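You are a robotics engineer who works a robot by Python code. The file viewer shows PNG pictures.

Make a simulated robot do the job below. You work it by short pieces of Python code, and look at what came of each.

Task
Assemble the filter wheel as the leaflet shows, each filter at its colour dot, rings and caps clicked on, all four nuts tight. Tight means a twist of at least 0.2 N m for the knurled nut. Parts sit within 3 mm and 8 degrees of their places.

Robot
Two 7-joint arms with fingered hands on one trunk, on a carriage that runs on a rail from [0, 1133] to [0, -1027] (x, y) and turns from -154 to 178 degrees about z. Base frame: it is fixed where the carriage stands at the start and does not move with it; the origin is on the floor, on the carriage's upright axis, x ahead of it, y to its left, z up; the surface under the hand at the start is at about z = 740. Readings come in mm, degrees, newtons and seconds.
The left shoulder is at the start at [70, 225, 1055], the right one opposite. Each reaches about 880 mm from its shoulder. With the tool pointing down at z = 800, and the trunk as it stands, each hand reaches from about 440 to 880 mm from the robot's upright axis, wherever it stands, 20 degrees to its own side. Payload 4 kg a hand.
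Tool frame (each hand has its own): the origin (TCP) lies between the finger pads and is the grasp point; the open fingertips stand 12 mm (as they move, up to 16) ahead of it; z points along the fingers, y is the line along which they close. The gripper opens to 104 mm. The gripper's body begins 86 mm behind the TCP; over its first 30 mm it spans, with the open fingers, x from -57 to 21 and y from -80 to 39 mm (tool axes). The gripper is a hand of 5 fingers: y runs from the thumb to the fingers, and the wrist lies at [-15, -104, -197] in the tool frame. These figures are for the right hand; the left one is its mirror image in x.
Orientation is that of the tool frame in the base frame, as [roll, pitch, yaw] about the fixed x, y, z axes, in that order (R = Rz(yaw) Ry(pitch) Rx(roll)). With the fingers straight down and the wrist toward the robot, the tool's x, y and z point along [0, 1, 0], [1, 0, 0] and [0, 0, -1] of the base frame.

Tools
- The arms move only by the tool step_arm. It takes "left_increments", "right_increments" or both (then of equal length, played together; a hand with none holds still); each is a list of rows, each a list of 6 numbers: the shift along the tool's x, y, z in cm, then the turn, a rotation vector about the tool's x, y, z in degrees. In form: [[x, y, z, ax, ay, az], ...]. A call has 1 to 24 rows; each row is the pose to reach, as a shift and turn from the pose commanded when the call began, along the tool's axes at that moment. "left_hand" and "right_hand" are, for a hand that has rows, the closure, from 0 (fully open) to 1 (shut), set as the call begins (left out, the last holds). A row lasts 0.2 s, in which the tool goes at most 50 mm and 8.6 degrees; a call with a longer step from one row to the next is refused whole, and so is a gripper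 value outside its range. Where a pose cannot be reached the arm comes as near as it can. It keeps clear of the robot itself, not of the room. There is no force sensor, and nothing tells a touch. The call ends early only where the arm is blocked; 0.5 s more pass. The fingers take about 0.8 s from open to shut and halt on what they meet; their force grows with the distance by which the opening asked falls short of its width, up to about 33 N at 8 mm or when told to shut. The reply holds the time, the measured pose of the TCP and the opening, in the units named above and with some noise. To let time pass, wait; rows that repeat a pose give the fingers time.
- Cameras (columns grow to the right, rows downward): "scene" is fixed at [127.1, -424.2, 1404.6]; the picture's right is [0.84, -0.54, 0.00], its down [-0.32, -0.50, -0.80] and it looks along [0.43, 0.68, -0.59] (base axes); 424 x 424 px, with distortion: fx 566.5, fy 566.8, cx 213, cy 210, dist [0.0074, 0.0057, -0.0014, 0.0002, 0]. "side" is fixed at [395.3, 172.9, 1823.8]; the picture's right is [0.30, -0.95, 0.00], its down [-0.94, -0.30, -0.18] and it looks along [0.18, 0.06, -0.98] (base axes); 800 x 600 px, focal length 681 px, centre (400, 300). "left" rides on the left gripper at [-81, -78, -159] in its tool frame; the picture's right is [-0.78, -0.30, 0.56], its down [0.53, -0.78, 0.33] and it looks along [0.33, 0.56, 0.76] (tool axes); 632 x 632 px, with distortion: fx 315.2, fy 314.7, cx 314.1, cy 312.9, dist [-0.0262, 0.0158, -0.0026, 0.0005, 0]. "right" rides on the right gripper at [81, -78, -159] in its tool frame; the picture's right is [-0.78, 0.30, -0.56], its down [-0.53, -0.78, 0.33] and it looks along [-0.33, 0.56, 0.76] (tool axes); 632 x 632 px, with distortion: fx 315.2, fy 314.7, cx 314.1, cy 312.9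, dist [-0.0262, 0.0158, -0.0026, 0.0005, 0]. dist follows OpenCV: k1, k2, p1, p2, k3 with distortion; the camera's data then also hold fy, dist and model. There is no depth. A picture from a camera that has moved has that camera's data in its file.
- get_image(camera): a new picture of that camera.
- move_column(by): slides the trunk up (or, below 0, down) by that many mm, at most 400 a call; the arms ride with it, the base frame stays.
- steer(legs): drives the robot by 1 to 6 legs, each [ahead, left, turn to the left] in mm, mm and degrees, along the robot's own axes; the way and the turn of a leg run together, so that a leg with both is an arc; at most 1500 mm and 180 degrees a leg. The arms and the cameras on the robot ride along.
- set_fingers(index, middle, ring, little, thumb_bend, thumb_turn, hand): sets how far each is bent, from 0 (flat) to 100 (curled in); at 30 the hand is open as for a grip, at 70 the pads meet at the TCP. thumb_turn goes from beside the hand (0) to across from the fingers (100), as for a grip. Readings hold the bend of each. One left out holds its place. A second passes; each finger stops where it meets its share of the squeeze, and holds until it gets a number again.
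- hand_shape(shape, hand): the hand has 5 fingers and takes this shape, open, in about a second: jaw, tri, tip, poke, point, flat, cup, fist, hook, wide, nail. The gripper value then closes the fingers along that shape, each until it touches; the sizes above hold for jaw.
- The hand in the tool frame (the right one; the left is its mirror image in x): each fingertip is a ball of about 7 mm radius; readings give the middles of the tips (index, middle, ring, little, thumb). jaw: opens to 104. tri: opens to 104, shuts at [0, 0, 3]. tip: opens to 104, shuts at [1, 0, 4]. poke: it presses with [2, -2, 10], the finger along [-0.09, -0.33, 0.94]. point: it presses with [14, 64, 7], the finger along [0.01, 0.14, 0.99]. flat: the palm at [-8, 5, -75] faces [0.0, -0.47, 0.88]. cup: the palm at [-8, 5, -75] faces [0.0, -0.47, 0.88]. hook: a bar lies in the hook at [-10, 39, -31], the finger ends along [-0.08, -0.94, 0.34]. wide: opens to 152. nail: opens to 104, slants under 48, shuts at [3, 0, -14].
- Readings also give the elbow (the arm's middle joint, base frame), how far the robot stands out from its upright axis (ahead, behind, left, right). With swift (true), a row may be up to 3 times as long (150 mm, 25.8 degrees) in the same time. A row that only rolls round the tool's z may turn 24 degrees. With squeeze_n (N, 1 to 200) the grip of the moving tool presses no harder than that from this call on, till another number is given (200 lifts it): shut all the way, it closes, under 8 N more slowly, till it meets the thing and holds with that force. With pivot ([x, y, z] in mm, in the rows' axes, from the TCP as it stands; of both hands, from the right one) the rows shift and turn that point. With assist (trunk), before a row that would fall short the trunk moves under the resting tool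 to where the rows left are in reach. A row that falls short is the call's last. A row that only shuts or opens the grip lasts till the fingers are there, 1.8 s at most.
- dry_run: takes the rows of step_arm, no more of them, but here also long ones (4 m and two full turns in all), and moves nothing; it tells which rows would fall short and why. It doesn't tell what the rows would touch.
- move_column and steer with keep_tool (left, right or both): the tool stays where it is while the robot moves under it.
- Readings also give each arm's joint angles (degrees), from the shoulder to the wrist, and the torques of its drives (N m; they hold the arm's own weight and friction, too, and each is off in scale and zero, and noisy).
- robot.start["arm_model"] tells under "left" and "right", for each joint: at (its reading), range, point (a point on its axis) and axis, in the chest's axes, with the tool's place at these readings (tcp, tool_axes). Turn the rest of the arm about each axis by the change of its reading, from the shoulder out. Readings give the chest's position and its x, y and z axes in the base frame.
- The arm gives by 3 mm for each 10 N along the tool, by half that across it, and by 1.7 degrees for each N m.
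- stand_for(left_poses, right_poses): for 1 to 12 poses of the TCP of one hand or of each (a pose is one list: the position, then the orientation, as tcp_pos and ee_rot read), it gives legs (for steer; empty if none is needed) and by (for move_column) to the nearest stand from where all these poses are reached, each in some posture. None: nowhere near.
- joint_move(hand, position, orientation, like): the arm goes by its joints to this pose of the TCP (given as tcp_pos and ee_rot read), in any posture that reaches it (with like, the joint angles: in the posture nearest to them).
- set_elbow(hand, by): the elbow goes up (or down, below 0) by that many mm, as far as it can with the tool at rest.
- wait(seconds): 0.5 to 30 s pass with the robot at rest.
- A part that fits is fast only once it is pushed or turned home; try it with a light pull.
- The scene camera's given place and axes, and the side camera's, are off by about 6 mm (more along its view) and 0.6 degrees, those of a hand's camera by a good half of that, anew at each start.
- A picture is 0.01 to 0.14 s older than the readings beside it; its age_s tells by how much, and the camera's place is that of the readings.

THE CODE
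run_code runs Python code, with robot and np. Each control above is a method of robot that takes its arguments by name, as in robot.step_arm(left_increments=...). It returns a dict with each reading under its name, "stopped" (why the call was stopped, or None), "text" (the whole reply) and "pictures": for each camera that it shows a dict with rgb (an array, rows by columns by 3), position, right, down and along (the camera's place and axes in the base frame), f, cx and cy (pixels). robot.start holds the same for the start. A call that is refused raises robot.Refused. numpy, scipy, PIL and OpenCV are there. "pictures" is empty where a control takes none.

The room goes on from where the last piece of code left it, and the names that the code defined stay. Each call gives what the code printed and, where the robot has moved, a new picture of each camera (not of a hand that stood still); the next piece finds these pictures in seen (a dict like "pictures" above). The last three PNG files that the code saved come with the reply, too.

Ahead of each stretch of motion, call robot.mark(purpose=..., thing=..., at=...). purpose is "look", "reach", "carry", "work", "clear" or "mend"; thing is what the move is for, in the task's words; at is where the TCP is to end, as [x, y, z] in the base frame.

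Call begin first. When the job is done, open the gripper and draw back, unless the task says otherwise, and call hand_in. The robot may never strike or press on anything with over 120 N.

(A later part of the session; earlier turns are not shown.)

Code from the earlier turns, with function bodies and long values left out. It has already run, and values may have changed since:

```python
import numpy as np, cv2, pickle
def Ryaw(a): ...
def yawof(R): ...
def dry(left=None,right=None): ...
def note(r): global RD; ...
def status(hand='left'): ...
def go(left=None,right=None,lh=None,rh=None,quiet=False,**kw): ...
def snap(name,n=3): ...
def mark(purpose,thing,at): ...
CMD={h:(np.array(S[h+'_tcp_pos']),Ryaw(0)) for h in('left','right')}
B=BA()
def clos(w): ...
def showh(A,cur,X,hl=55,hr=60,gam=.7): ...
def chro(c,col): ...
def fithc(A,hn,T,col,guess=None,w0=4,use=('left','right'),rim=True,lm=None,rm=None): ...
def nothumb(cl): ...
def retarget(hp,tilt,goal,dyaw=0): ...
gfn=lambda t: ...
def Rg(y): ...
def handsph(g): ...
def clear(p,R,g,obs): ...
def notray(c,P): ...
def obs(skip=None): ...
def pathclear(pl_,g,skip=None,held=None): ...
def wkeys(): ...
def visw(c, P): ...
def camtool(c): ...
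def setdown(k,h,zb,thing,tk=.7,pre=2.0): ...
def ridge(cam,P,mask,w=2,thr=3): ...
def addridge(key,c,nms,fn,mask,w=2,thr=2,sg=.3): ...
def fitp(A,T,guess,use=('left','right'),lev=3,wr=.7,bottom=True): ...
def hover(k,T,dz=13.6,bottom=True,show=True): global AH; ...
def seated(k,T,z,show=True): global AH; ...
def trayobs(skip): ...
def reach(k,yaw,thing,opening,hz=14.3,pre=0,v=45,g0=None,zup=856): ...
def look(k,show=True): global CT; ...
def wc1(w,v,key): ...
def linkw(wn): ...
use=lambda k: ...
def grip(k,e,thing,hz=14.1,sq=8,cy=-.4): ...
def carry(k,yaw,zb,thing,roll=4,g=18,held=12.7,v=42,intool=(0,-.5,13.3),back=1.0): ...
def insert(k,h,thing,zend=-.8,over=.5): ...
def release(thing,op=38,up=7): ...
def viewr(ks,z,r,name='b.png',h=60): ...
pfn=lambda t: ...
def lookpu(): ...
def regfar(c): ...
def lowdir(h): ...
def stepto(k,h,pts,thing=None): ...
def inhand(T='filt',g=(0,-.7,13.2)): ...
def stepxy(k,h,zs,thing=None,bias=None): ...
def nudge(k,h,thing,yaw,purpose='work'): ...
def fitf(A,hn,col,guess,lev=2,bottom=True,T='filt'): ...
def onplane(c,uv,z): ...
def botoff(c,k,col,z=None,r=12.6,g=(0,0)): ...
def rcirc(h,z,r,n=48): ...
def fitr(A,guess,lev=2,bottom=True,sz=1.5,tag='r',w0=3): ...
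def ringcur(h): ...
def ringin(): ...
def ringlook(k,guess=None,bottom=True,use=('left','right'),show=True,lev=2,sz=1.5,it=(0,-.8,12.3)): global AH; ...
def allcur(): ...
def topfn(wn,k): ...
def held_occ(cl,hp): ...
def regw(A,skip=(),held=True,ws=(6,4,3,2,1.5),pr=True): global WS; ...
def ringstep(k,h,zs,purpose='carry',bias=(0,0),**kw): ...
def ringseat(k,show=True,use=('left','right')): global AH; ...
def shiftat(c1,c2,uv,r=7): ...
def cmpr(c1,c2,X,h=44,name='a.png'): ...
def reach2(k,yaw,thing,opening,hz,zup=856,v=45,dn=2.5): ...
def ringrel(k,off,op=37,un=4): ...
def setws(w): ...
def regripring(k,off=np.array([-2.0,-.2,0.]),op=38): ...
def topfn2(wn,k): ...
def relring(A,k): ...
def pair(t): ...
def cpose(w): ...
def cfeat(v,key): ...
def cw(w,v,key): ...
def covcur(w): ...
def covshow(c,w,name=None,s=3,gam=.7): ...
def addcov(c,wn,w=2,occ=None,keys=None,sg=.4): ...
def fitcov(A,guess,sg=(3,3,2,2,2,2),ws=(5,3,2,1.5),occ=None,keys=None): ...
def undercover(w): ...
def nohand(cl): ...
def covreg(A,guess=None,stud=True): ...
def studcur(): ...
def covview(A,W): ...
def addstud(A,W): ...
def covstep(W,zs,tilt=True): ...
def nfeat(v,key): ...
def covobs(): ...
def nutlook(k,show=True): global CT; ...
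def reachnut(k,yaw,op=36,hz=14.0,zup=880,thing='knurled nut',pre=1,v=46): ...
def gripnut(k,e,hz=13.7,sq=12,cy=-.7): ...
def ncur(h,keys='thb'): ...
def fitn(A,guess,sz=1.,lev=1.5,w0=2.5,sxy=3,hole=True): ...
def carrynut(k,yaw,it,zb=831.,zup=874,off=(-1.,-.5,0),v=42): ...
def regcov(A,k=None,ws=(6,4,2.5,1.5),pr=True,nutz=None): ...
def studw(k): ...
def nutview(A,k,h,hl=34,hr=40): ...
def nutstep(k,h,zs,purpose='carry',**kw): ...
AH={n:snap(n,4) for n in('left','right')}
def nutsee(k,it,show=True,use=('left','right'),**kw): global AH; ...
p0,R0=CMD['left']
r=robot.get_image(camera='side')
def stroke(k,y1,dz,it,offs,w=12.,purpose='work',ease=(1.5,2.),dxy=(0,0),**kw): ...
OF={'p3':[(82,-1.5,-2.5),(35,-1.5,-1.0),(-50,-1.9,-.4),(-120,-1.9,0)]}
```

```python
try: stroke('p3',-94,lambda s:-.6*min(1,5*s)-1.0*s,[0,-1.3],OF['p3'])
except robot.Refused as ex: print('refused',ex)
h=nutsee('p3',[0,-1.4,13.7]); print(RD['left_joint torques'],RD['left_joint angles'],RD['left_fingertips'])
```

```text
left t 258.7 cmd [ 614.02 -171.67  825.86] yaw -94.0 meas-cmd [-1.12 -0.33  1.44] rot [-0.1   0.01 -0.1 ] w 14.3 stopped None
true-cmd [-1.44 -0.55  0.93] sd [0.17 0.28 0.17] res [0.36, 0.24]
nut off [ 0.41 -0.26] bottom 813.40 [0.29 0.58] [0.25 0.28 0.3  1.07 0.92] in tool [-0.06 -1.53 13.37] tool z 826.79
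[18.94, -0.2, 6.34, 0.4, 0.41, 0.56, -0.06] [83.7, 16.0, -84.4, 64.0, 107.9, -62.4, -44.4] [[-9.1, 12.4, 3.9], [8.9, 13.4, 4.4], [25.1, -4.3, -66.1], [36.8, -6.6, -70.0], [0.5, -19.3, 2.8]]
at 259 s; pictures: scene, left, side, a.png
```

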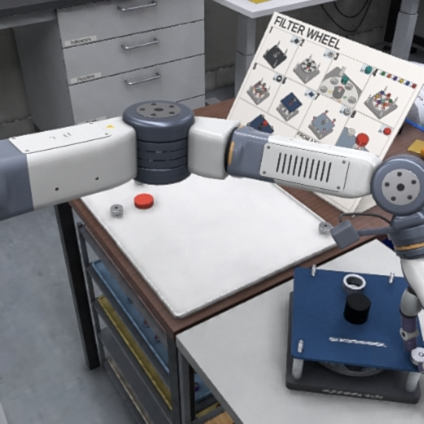

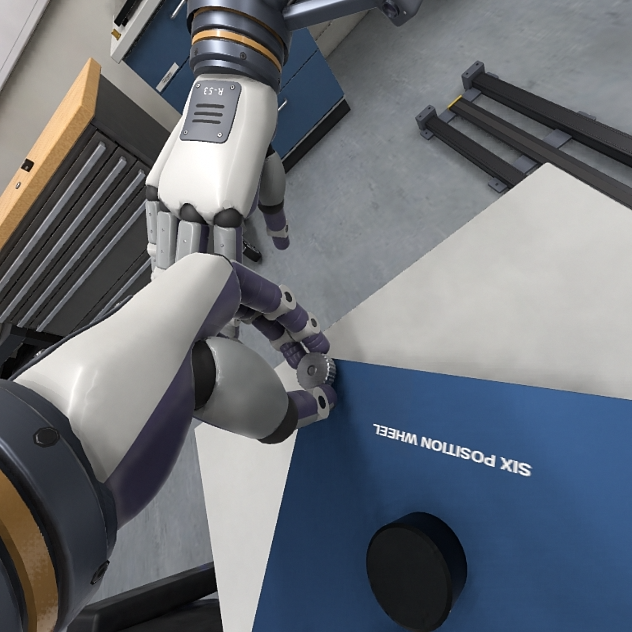

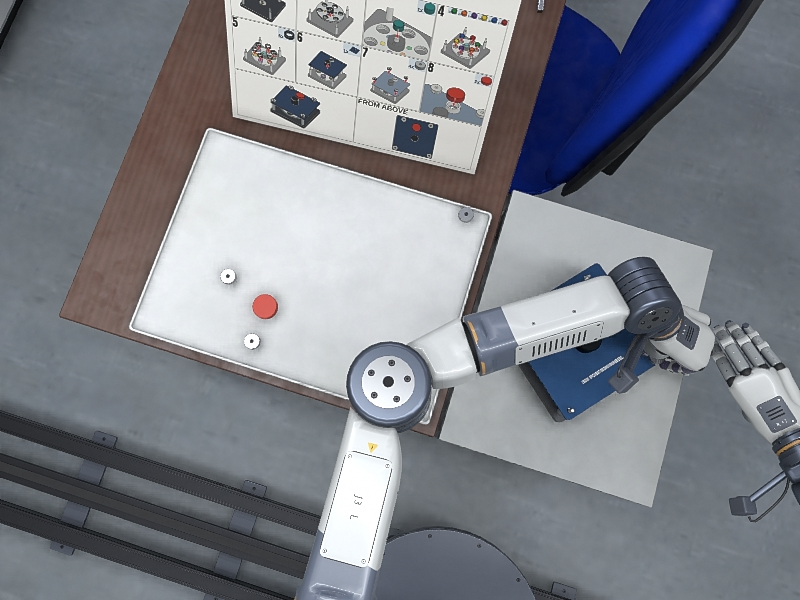

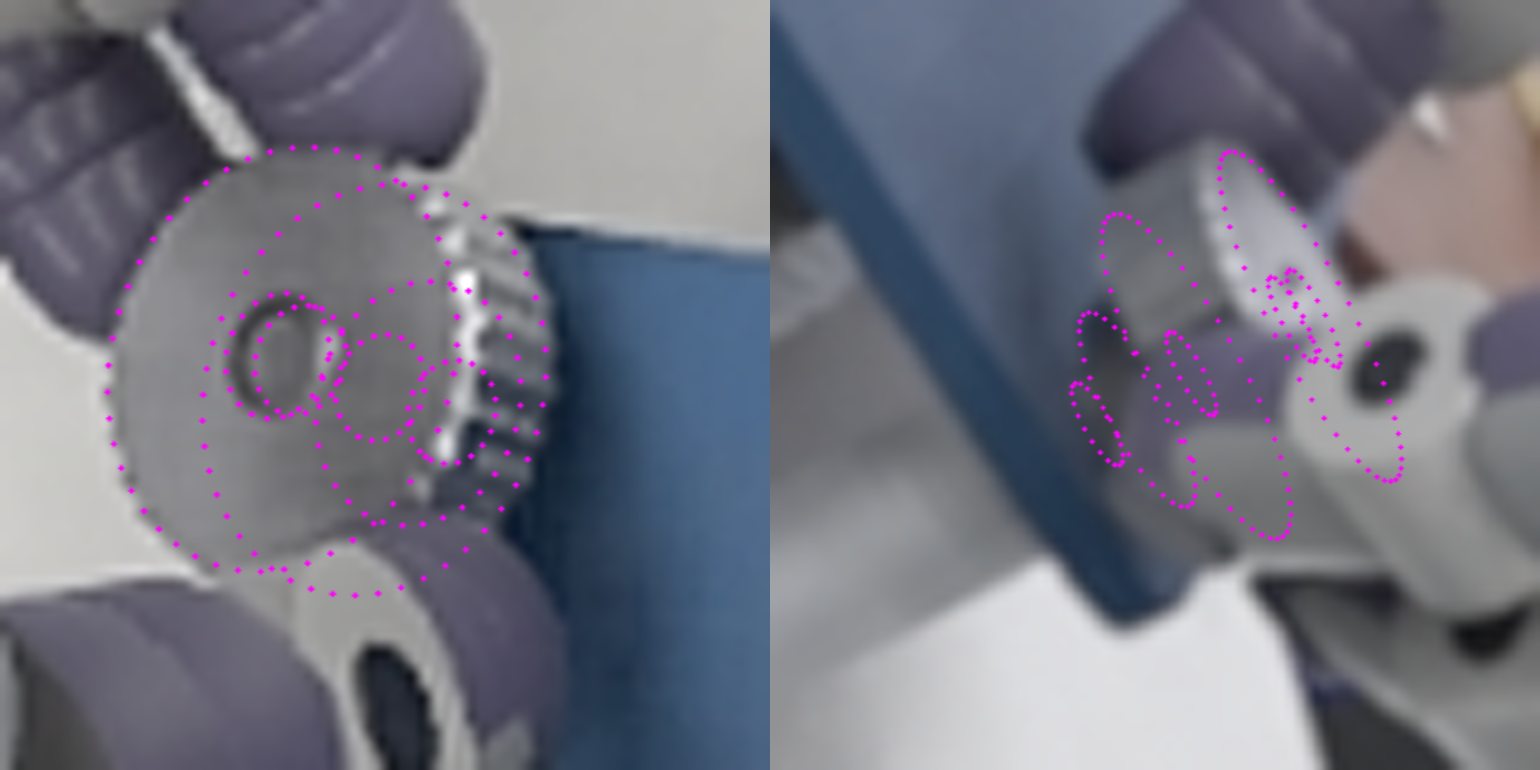

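```python
import inspect
OF['p3']=[(82,-1.5,-2.6),(35,-1.5,-1.2),(-50,-1.6,-.6),(-94,-1.4,-.55),(-135,-1.4,-.3)]
it0=np.array([0,-1.2,13.7])
try:
    stroke('p3',82,0.0,it0,OF['p3'],w=20,purpose='work',lh=clos(38))
except Exception as ex: print('EX',ex)
h=nutsee('p3',it0,sz=.6); print(CMD['left'][0], camtool(AH['left'])[0]-CMD['left'][0])
```

```text
left t 261.2 cmd [ 613.88 -166.73  825.86] yaw 82.0 meas-cmd [-2.18 -0.37 -1.16] rot [ 0.09 -0.11  0.1 ] w 39.4 stopped None
true-cmd [-1.66 -1.61 -0.61] sd [0.28 0.47 0.23] res [0.51, 0.35]
nut off [-0.2  -0.95] bottom 813.34 [-0.9   1.19] [0.19 0.2  0.15 0.8  0.77] in tool [-0.17 -3.16 11.9 ] tool z 825.25
[ 613.88 -166.73  825.86] [-1.66 -1.61 -0.61]
at 261 s; pictures: scene, left, side, a.png
```

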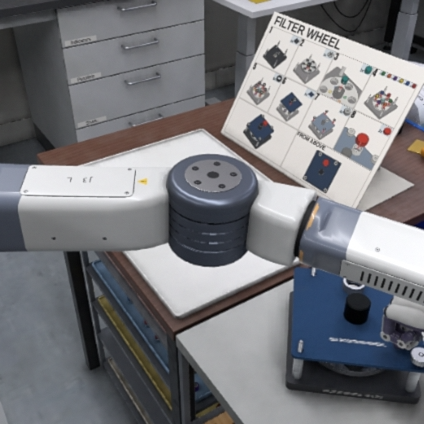

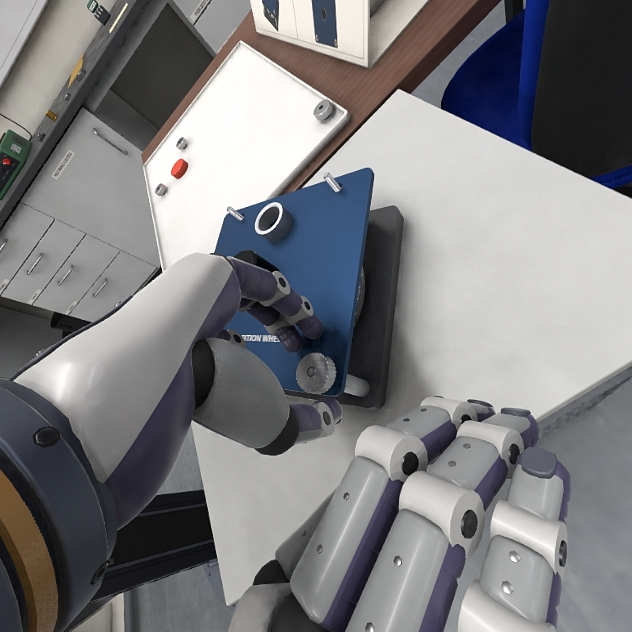

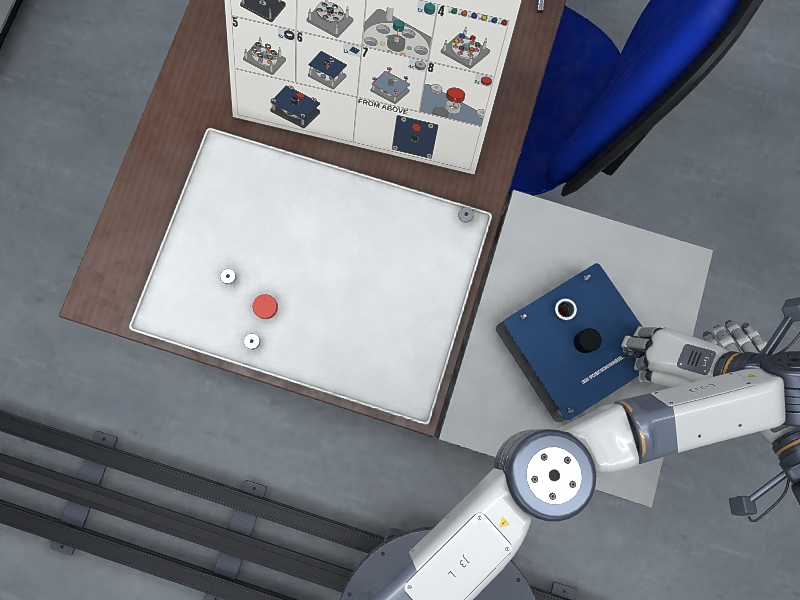

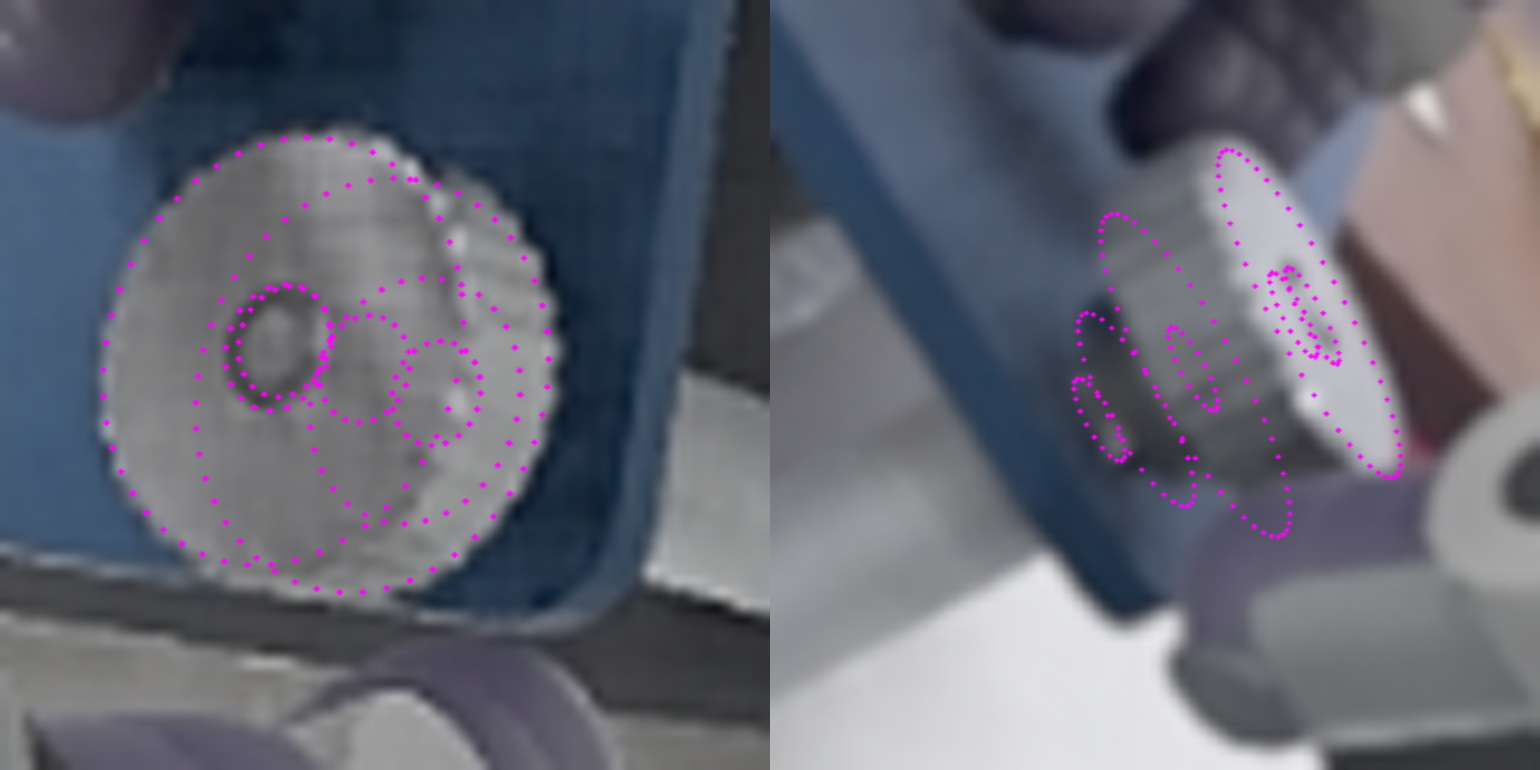

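```python
REF={'p3_1':AH}
def rowsof(P):
    p0,R0=CMD['left']; y0=yawof(R0); out=[]; prev=0.
    for p,R in P:
        a=-(yawof(R)-y0); a=prev+((a-prev+180)%360-180); prev=a
        out.append([*(R0.T@(p-p0)/10),0.,0.,a])
    return [[float(x) for x in r] for r in out]
def strokeP(k,y1,dz,it,offs,w=14.,ease=(1.5,2.),dxy=(0,0),start=None):
    p0,R0=start or CMD['left']; y0=yawof(R0); L=abs(y1-y0)/w; N=1
    prof=lambda N:np.minimum(1,np.minimum((np.arange(N)+.5)/ease[0],(N-np.arange(N)-.5)/ease[1]))
    while prof(N).sum()<L: N+=1
    u=np.cumsum(prof(N)); u/=u[-1]; T=np.array(sorted(offs))
    f=lambda y:B.v[k]+np.array(dxy)-(Ryaw(y)@np.r_[it[:2],0])[:2]-np.array([np.interp(y,T[:,0],T[:,1]),np.interp(y,T[:,0],T[:,2])])
    e0=p0[:2]-f(y0); assert np.linalg.norm(e0)<4.5,e0
    return [(np.r_[f(y0+(y1-y0)*s)+e0*max(0,1-3*s),p0[2]+(dz(s) if callable(dz) else dz*s)],Ryaw(y0+(y1-y0)*s)) for s in u]
p0,R0=CMD['left']; p1=p0+R0@np.array([-.2,-1.5,0])
OF['p3']=[(82,-1.5,-1.3),(35,-1.5,-.8),(-50,-1.5,-.4),(-94,-1.4,-.3),(-135,-1.4,-.1)]
P=strokeP('p3',-128,0.,it0,OF['p3'],start=(p1,R0))
rows=rowsof(P); print(np.round(rows,2))
print(robot.dry_run(left_increments=rows)['text'][:600])
print(dry(P)[:400])
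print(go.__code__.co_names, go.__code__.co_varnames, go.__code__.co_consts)
```

```text
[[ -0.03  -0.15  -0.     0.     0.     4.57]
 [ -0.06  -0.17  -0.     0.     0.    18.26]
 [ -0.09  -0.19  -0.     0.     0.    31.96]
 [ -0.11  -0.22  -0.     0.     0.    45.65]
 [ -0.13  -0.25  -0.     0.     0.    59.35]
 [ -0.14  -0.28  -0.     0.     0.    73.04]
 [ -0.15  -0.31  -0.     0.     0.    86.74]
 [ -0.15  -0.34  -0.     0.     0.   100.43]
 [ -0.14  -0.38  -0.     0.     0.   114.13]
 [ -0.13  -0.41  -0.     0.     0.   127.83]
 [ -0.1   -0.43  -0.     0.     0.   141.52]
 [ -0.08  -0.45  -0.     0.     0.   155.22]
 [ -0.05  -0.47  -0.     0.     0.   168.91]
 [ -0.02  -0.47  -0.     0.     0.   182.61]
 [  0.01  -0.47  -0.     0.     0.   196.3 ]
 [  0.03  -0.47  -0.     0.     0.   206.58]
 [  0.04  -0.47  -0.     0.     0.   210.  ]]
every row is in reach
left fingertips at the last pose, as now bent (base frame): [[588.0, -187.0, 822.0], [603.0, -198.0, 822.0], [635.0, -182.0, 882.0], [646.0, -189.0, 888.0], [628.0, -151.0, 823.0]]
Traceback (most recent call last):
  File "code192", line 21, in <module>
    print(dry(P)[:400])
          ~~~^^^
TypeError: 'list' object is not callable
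at 261 s; pictures: scene, side
```

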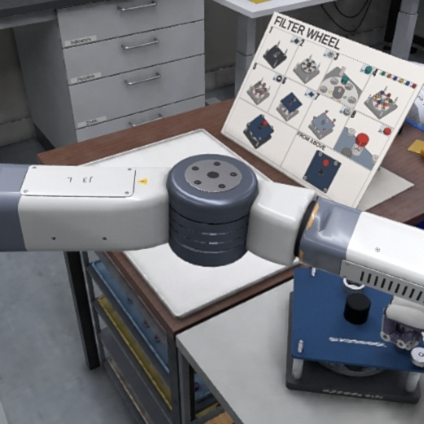

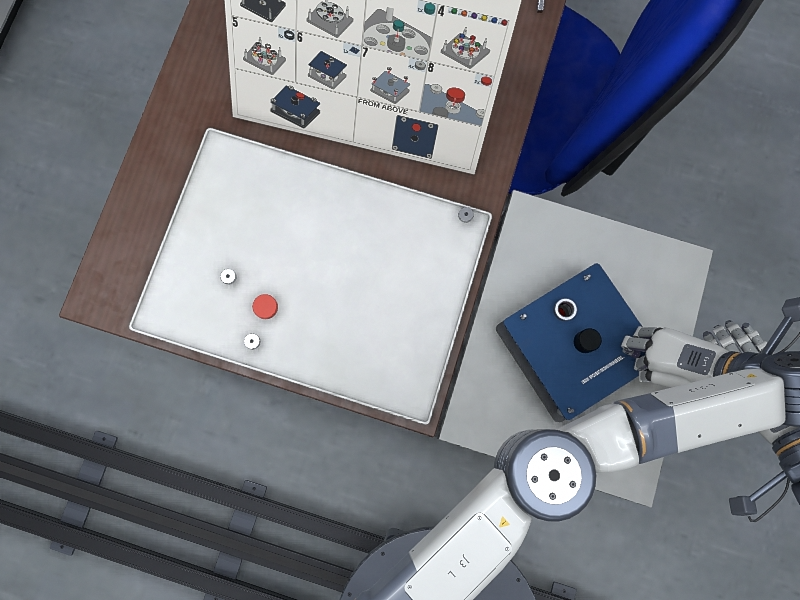

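```python
import dis
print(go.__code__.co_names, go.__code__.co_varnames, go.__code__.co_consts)
dis.dis(dry); dis.dis(go)
import gc,types
print([o for o in gc.get_objects() if isinstance(o,types.FunctionType) and o.__name__=='rows'])
```

```text
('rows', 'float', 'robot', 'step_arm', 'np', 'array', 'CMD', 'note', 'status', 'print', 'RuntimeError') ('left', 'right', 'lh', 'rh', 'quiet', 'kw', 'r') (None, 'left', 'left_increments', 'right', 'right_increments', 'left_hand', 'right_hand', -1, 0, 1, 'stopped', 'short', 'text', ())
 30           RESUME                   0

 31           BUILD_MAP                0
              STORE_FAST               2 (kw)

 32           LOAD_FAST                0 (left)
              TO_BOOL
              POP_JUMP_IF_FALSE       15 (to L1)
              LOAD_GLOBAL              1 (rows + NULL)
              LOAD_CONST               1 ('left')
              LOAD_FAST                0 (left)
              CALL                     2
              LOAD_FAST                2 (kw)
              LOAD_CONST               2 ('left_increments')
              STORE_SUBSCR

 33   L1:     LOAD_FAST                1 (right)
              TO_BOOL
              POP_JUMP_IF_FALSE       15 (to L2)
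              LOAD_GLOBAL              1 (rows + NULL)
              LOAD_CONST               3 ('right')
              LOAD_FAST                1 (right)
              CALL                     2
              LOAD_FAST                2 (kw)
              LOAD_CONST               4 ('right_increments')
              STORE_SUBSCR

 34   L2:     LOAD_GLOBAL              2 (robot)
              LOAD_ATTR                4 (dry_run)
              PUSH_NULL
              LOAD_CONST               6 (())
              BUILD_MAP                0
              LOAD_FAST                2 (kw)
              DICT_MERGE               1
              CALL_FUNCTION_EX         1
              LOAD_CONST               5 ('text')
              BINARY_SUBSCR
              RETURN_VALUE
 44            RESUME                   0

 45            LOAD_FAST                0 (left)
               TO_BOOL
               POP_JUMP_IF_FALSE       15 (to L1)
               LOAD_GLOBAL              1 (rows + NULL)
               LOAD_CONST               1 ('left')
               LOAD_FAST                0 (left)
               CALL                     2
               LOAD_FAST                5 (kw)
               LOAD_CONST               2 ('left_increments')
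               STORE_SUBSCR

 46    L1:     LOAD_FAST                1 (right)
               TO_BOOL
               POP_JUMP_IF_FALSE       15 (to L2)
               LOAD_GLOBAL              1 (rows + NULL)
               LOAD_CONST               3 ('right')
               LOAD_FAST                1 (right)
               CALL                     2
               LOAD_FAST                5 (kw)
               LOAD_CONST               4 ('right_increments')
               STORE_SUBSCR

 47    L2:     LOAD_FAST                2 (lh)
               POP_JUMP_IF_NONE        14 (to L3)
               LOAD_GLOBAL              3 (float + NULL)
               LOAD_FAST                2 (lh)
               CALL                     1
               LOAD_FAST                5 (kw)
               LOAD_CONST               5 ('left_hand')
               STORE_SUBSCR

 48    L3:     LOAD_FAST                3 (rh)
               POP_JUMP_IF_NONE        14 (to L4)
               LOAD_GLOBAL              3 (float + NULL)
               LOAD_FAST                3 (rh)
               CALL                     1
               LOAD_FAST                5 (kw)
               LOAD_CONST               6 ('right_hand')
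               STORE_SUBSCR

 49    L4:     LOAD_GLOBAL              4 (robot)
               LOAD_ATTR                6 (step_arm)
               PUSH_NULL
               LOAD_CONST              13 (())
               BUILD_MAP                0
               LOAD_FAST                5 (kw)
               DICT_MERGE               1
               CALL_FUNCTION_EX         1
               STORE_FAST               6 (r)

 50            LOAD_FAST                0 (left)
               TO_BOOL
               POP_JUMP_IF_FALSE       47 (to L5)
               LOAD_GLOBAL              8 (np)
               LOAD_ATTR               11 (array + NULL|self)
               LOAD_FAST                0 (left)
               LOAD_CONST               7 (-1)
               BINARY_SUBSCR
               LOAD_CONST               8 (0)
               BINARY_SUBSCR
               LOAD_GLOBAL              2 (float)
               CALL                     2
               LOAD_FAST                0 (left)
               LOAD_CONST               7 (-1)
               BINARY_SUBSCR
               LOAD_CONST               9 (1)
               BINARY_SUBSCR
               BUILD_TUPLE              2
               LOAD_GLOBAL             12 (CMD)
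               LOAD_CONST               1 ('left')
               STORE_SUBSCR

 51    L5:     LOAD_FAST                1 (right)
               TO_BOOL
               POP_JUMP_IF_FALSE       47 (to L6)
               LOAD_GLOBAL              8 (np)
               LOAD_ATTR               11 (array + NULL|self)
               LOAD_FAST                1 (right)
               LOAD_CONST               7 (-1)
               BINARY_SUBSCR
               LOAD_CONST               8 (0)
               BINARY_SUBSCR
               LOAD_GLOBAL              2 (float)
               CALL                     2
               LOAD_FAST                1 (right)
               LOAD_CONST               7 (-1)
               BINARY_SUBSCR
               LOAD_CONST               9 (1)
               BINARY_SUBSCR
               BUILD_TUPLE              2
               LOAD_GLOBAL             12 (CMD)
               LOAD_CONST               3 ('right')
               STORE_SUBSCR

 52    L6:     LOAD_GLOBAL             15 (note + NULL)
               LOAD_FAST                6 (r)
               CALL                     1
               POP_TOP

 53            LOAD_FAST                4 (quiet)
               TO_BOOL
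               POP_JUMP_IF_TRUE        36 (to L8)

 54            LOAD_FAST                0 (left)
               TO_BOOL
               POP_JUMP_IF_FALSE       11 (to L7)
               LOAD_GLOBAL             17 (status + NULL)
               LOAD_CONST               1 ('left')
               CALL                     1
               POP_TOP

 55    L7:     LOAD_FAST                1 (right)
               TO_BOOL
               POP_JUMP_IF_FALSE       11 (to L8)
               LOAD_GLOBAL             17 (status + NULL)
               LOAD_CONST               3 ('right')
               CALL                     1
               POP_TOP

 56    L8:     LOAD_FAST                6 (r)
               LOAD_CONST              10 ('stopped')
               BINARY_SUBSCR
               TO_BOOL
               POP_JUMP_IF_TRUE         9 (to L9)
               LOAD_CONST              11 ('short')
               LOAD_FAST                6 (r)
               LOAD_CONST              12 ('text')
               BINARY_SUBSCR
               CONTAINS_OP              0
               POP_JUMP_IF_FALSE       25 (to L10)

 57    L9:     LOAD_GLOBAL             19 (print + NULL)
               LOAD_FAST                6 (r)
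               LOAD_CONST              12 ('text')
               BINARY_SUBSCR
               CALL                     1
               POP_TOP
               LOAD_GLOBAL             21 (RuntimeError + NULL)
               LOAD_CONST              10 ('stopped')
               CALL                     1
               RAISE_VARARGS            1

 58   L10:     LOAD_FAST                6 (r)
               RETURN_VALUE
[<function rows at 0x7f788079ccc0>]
at 261 s; pictures: none, as the robot has not moved
```

```python
rows=[o for o in gc.get_objects() if isinstance(o,types.FunctionType) and o.__name__=='rows'][0]
r_old=np.array(rows('left',P)); r_new=np.array(rowsof(P)); print(np.abs(r_old[:,:5]-r_new[:,:5]).max(), r_old[:,5].round(1))
def goz(P,**kw):
    """pure yaw rows with unwrapped angles"""
    rr=rowsof(P); t=robot.dry_run(left_increments=rr)['text']; assert 'short' not in t,t
    if 'lh' in kw: kw['left_hand']=float(kw.pop('lh'))
    r=robot.step_arm(left_increments=rr,**kw); CMD['left']=(np.array(P[-1][0],float),P[-1][1]); note(r); status('left')
    if r['stopped'] or 'short' in r['text']: print(r['text']); raise RuntimeError('stopped')
    return r
mark('work','knurled nut',P[-1][0])
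goz([(p1,R0)]*2+P,lh=1,squeeze_n=15)
print(RD['left_fingertips'][:2],RD['left_fingertips'][4],RD['left_joint torques'])
h=nutsee('p3',np.array([0,-1.3,12.]),sz=.6); REF['p3_2']=AH
```

```text
2.1724169306613912e-14 [   4.6   18.3   32.    45.7   59.3   73.    86.7  100.4  114.1  127.8  141.5  155.2  168.9 -177.4 -163.7 -153.4 -150. ]
left t 265.4 cmd [ 612.87 -171.33  825.86] yaw -128.0 meas-cmd [-1.37 -0.87 -0.96] rot [-0.08  0.06 -0.2 ] w 15.4 stopped None
[[-8.9, 12.6, 3.7], [8.1, 11.9, 3.5]] [-0.6, -19.4, 2.7] [21.68, -1.02, 4.36, 1.08, 0.76, -0.35, 0.04]
true-cmd [-1.6  -0.34 -0.49] sd [0.17 0.15 0.09] res [0.46, 0.25]
nut off [ 0.42 -0.12] bottom 813.01 [0.74 1.03] [0.28 0.34 0.35 1.04 1.13] in tool [ 0.45 -1.72 12.36] tool z 825.37
at 265 s; pictures: scene, left, side, a.png
```

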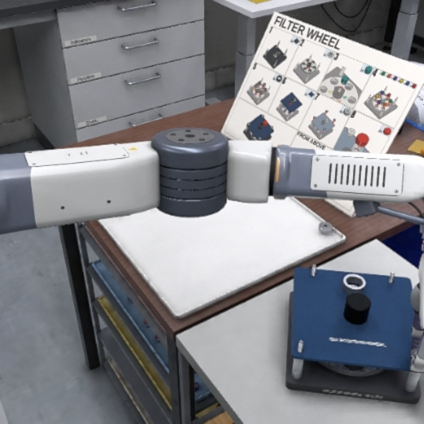

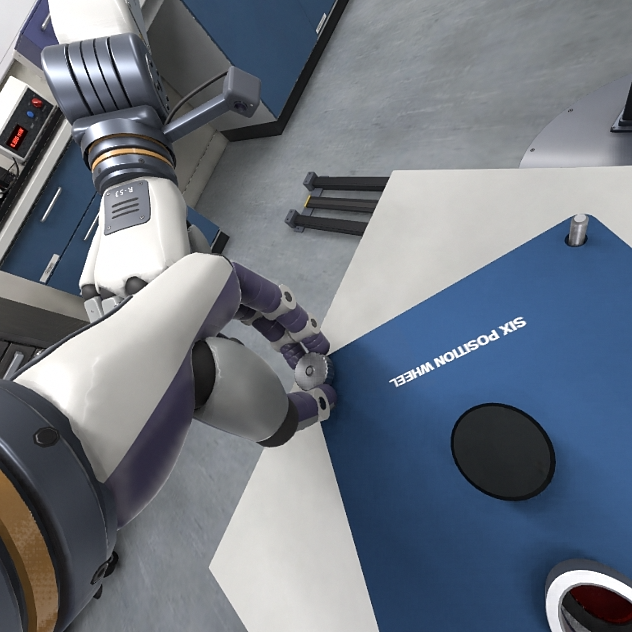

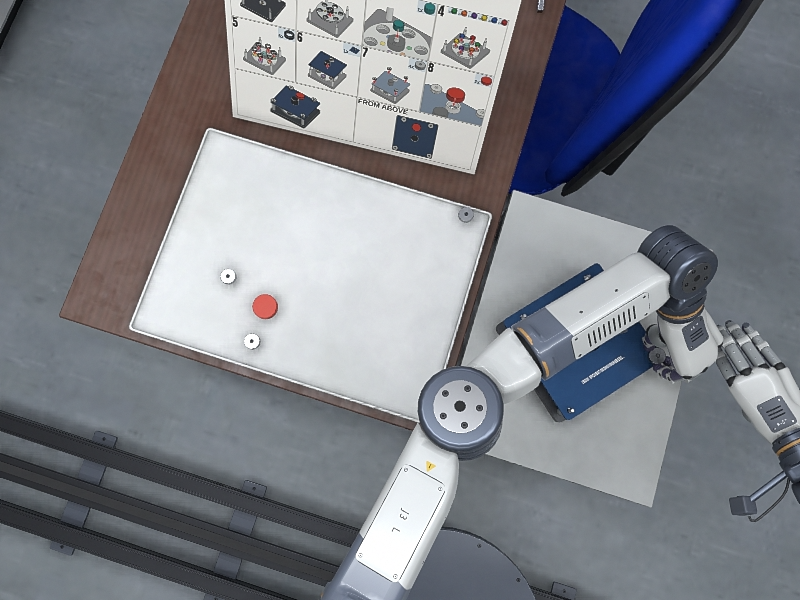

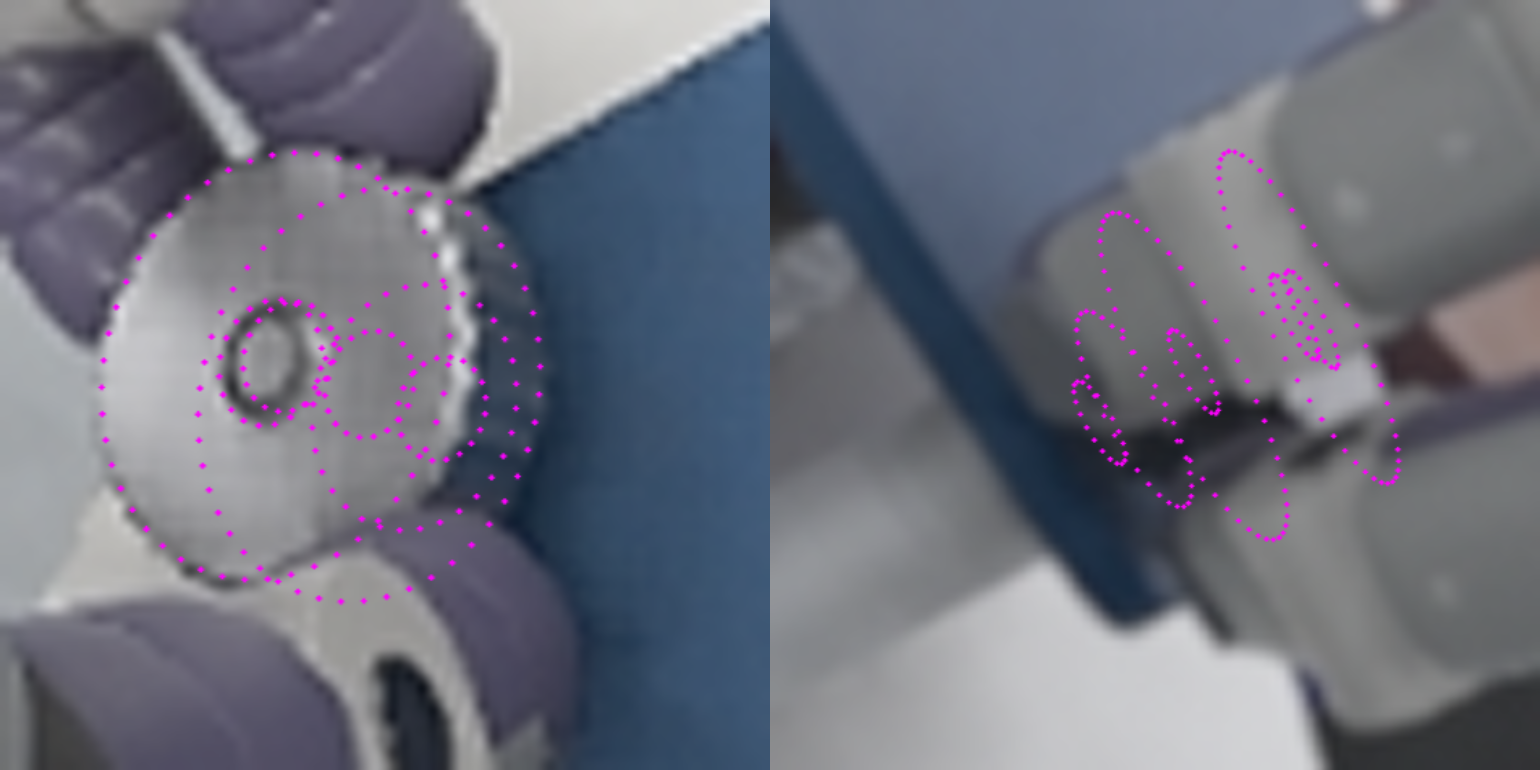

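```python
def back(k,y1=82,op=38,dz=0.,w=21):
    P=strokeP(k,y1,dz,it0,OF[k],w=w); mark('work','knurled nut',P[-1][0]); goz(P,lh=clos(op))
def fwd(k,y1=-128,sq=15,dz=0.,sh=(0,0,0),w=14):
    p0,R0=CMD['left']; p1=p0+R0@np.array(sh,float)
    P=strokeP(k,y1,dz,it0,OF[k],w=w,start=(p1,R0)); mark('work','knurled nut',P[-1][0]); goz([(p1,R0)]*2+P,lh=1,squeeze_n=sq)
    print(RD['left_fingertips'][:2],RD['left_fingertips'][4],RD['left_joint torques'])
back('p3')
h=nutsee('p3',np.array([0,-1.3,12.]),sz=.6); REF['p3_2']=AH
print(type(AH['right']), [a for a in dir(AH['right']) if not a.startswith('_')])
```

```text
left t 268.4 cmd [ 613.88 -168.03  825.86] yaw 82.0 meas-cmd [-0.88 -1.37 -0.06] rot [-0.23 -0.17  0.1 ] w 38.7 stopped None
true-cmd [-1.19 -1.54  0.51] sd [0.28 0.47 0.23] res [0.47, 0.29]
nut off [-0.04 -1.16] bottom 813.22 [-1.29  1.12] [0.2  0.2  0.16 0.78 0.81] in tool [ 0.28 -2.12 13.16] tool z 826.37
<class 'Cam'> ['R', 'R0', 'atz', 'cx', 'cy', 'dist', 'fx', 'fy', 'id', 'name', 'p', 'p0', 'proj', 'ray', 'rd', 'rgb', 'set', 'sm']
at 268 s; pictures: scene, left, side, a.png
```

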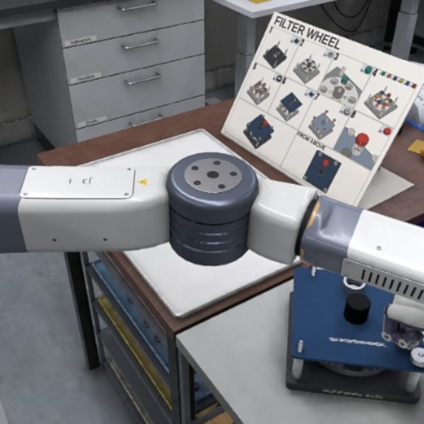

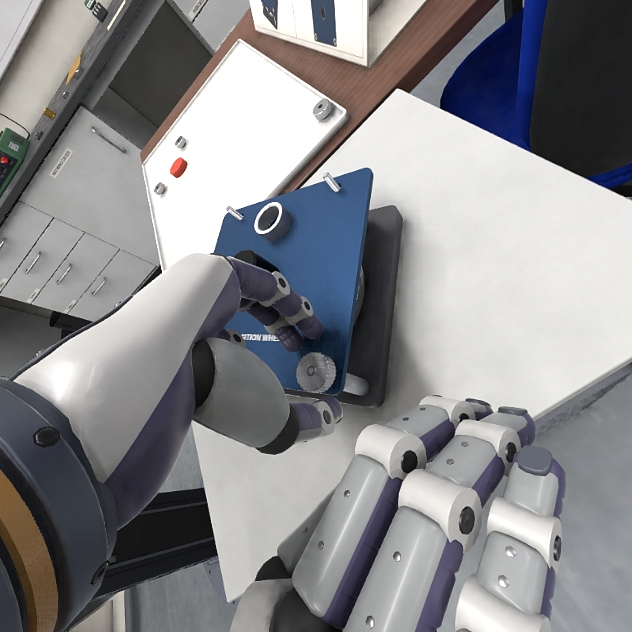

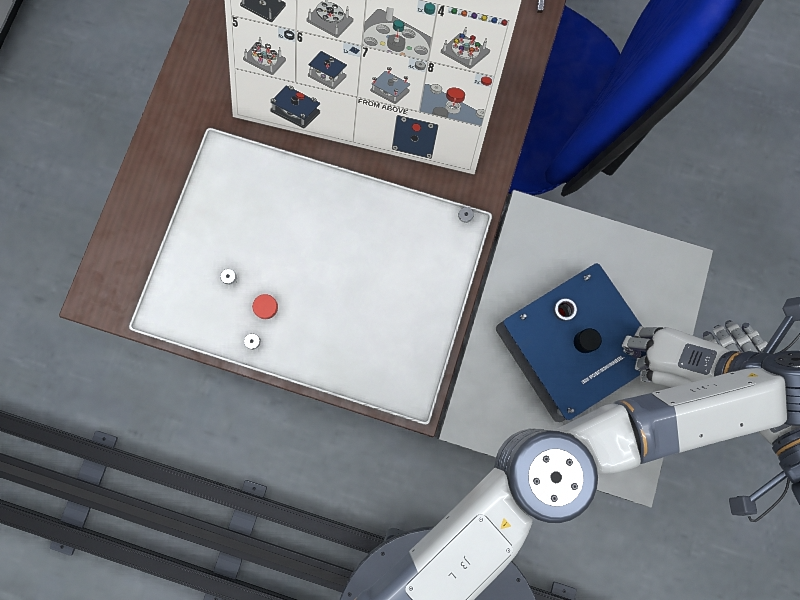

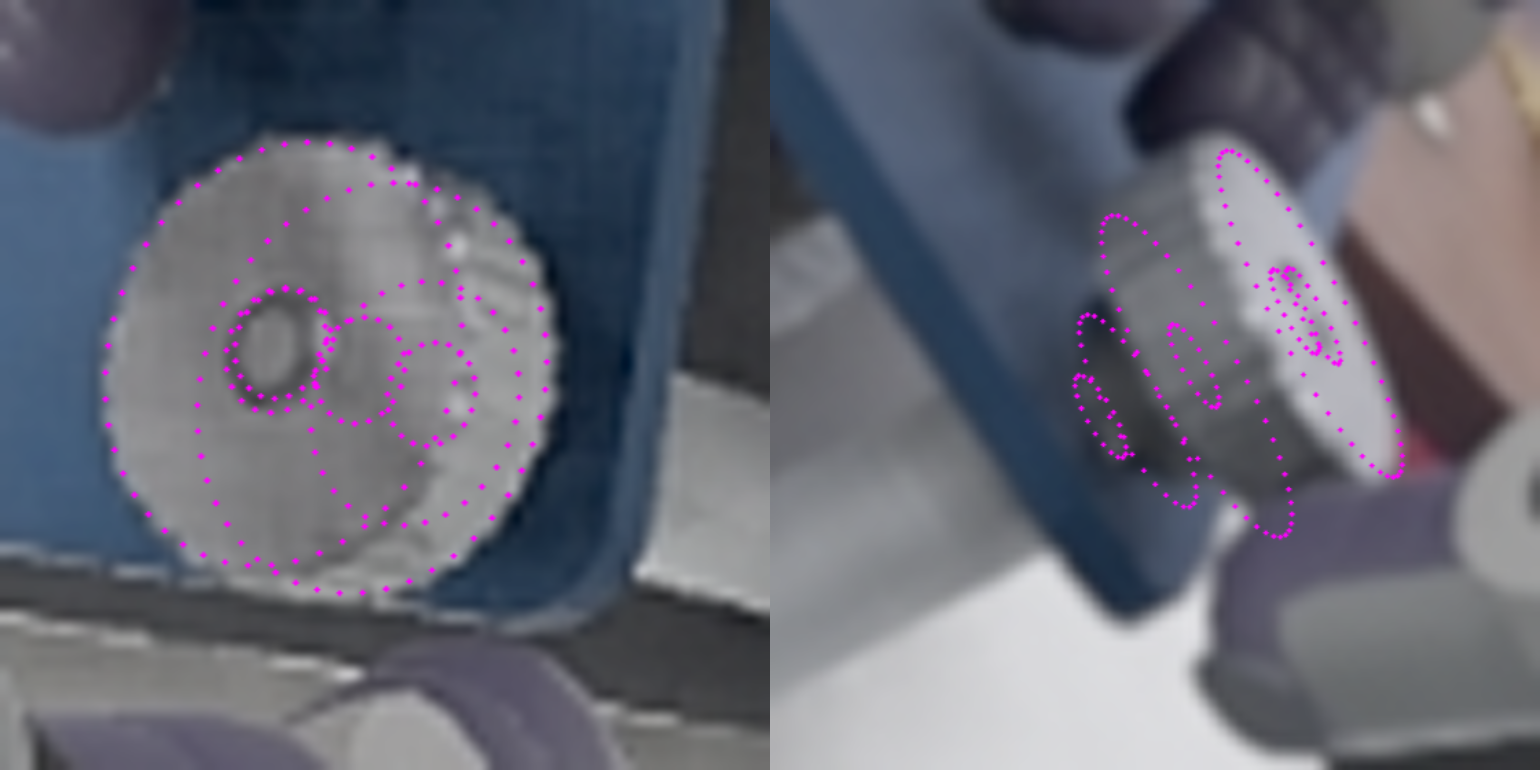

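```python
import cv2
from PIL import Image
def cmpn(cs,k,half=34,sc=11,fn='b.png'):
    u=cs[0].proj(np.array([[*B.v[k],820.]]))[0]; x0,y0=int(u[0])-half,int(u[1])-half
    ims=[cv2.resize(np.clip(c.rgb,0,255).astype(np.uint8)[y0:y0+2*half,x0:x0+2*half],None,fx=sc,fy=sc,interpolation=cv2.INTER_CUBIC) for c in cs]
    Image.fromarray(np.hstack(ims)).save(fn); return x0,y0
def shift(a,b,mask):
    A=cv2.cvtColor(a.rgb.astype(np.float32),cv2.COLOR_RGB2GRAY); Bb=cv2.cvtColor(b.rgb.astype(np.float32),cv2.COLOR_RGB2GRAY)
    from scipy.ndimage import map_coordinates,gaussian_filter
    from scipy.optimize import least_squares
    A=gaussian_filter(A,.6); Bb=gaussian_filter(Bb,.6); yy,xx=np.nonzero(mask); av=A[yy,xx]
    f=lambda q:(map_coordinates(Bb,[yy+q[1],xx+q[0]],order=1)*q[2]+q[3]-av)
    r=least_squares(f,[0.01,0.01,1,0],loss='soft_l1',f_scale=3,diff_step=None,x_scale=[1,1,.1,10],jac='3-point'); return r.x[:2],np.sqrt(np.mean(r.fun**2))
def ringmask(c,k,z,r=11.8,w=3,sel=None):
    m=np.zeros(c.rgb.shape[:2],np.uint8); a=np.radians(np.arange(0,360,3)); Pp=np.c_[B.v[k][0]+r*np.cos(a),B.v[k][1]+r*np.sin(a),np.full(len(a),z)]
    U=c.proj(Pp)
    for u,q in zip(U,Pp):
        if sel is None or sel(u,q): cv2.circle(m,(int(round(u[0])),int(round(u[1]))),w,1,-1)
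    return m>0
a,b=REF['p3_1']['right'],REF['p3_2']['right']; x0,y0=cmpn([a,b],'p3'); print(x0,y0)
zz=a.proj(np.array([[*B.v['p3'],826.],[*B.v['p3'],827.]])); dzp=zz[1]-zz[0]; print('px per mm up',dzp,zz)
m=ringmask(a,'p3',826.8,sel=lambda u,q:abs((u-zz[0])@np.array([-dzp[1],dzp[0]]))/np.linalg.norm(dzp)<9)
s,r=shift(a,b,m); print(s,r,s@dzp/(dzp@dzp))
m2=np.zeros_like(m); m2[y0+20:y0+58,x0:x0+30]=1; m2[y0+10:y0+50,x0+22:]=0
s2,r=shift(a,b,m2); print(s2,r,(s-s2)@dzp/(dzp@dzp))
```

```text
222 173
px per mm up [ 1.32 -0.71] [[263.93 203.24]
 [265.25 202.52]]
[-0.33  0.2 ] 6.358470400149026 -0.258005271889711
[ 0.12 -0.37] 2.444273627855594 -0.44807706976347617
at 268 s; pictures: b.png
```

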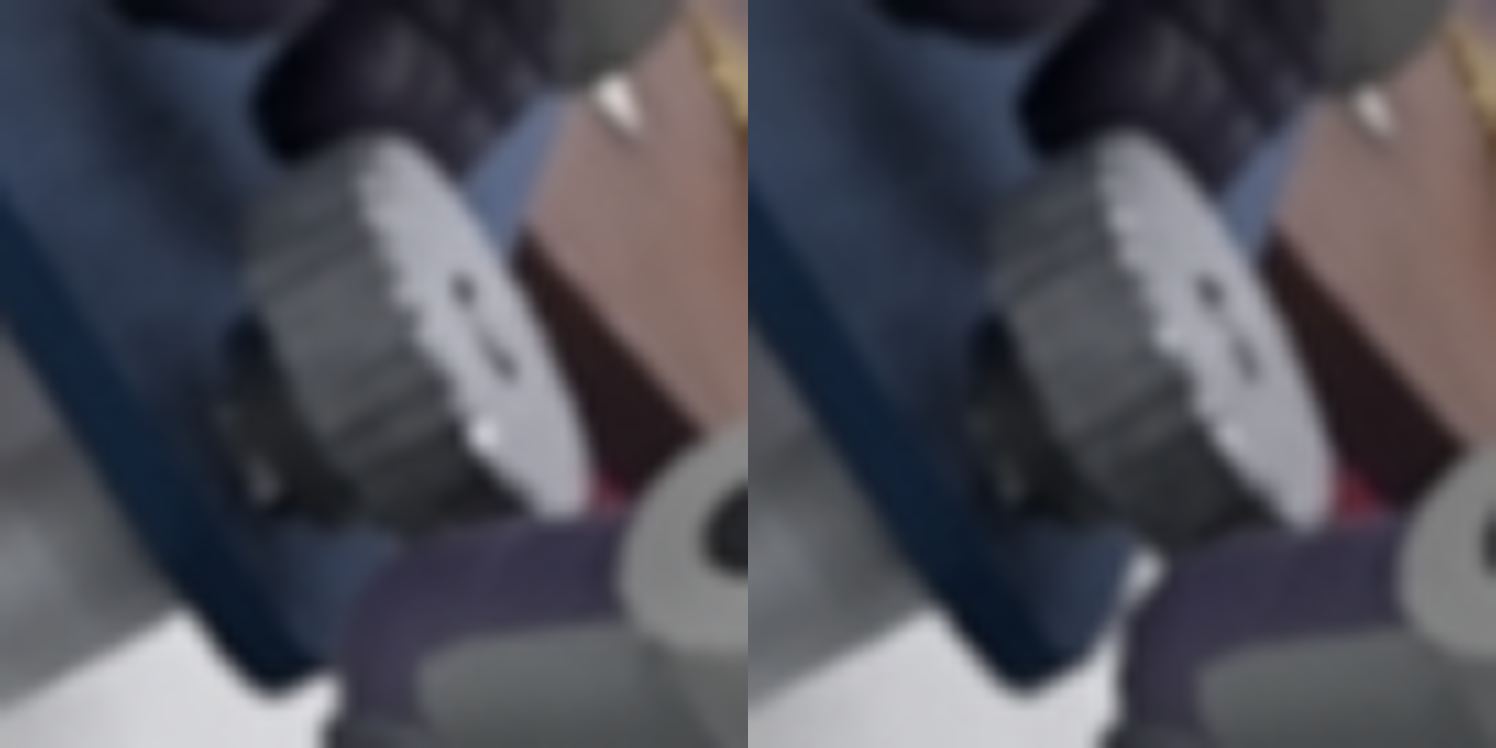

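```python
fwd('p3',sh=(.2,-.8,0),dz=-.3)
CE={n:snap(n,4) for n in('left','right')}; REF['p3_3e']=CE
back('p3')
h=nutsee('p3',np.array([0,-1.3,12.]),sz=.6,show=False); REF['p3_3']=AH
def dh(a,b,k,show=True):
    x0,y0=cmpn([a,b],k)
    zz=a.proj(np.array([[*B.v[k],826.],[*B.v[k],827.]])); dzp=zz[1]-zz[0]
    m=ringmask(a,k,826.8,sel=lambda u,q:abs((u-zz[0])@np.array([-dzp[1],dzp[0]]))/np.linalg.norm(dzp)<9)
    s,r=shift(a,b,m)
    m2=np.zeros_like(m); m2[y0+20:y0+58,x0:x0+30]=1; m2[y0+10:y0+50,x0+22:]=0
    s2,r2=shift(a,b,m2); print('nut',s,'%.2f'%(s@dzp/(dzp@dzp)),'ref',s2,'net dz %.2f'%((s-s2)@dzp/(dzp@dzp)))
dh(REF['p3_2']['right'],AH['right'],'p3'); dh(REF['p3_1']['right'],AH['right'],'p3')
```

```text
left t 273.2 cmd [ 612.87 -171.33  825.56] yaw -128.0 meas-cmd [-0.27 -0.67 -0.06] rot [-0.3   0.11  0.3 ] w 15.3 stopped None
[[-8.7, 14.2, 4.5], [8.1, 13.1, 3.2]] [-0.7, -18.0, 3.2] [22.32, -2.13, 4.97, 1.46, 1.01, 0.84, -0.13]
left t 276.1 cmd [ 613.88 -168.03  825.56] yaw 82.0 meas-cmd [-0.48  0.23 -1.06] rot [-0.1   0.01  0.1 ] w 38.8 stopped None
true-cmd [-0.63 -2.06  0.37] sd [0.29 0.47 0.3 ] res [0.43, 0.39]
nut off [-0.16 -1.05] bottom 812.66 [-1.11  1.82] [0.2  0.21 0.16 0.78 0.82] in tool [ 1.01 -1.58 13.28] tool z 825.93
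nut [-0.51  0.84] -0.56 ref [0.05 0.16] net dz -0.54
nut [-0.73  1.22] -0.81 ref [ 0.19 -0.18] net dz -0.98
at 276 s; pictures: scene, side, b.png
```

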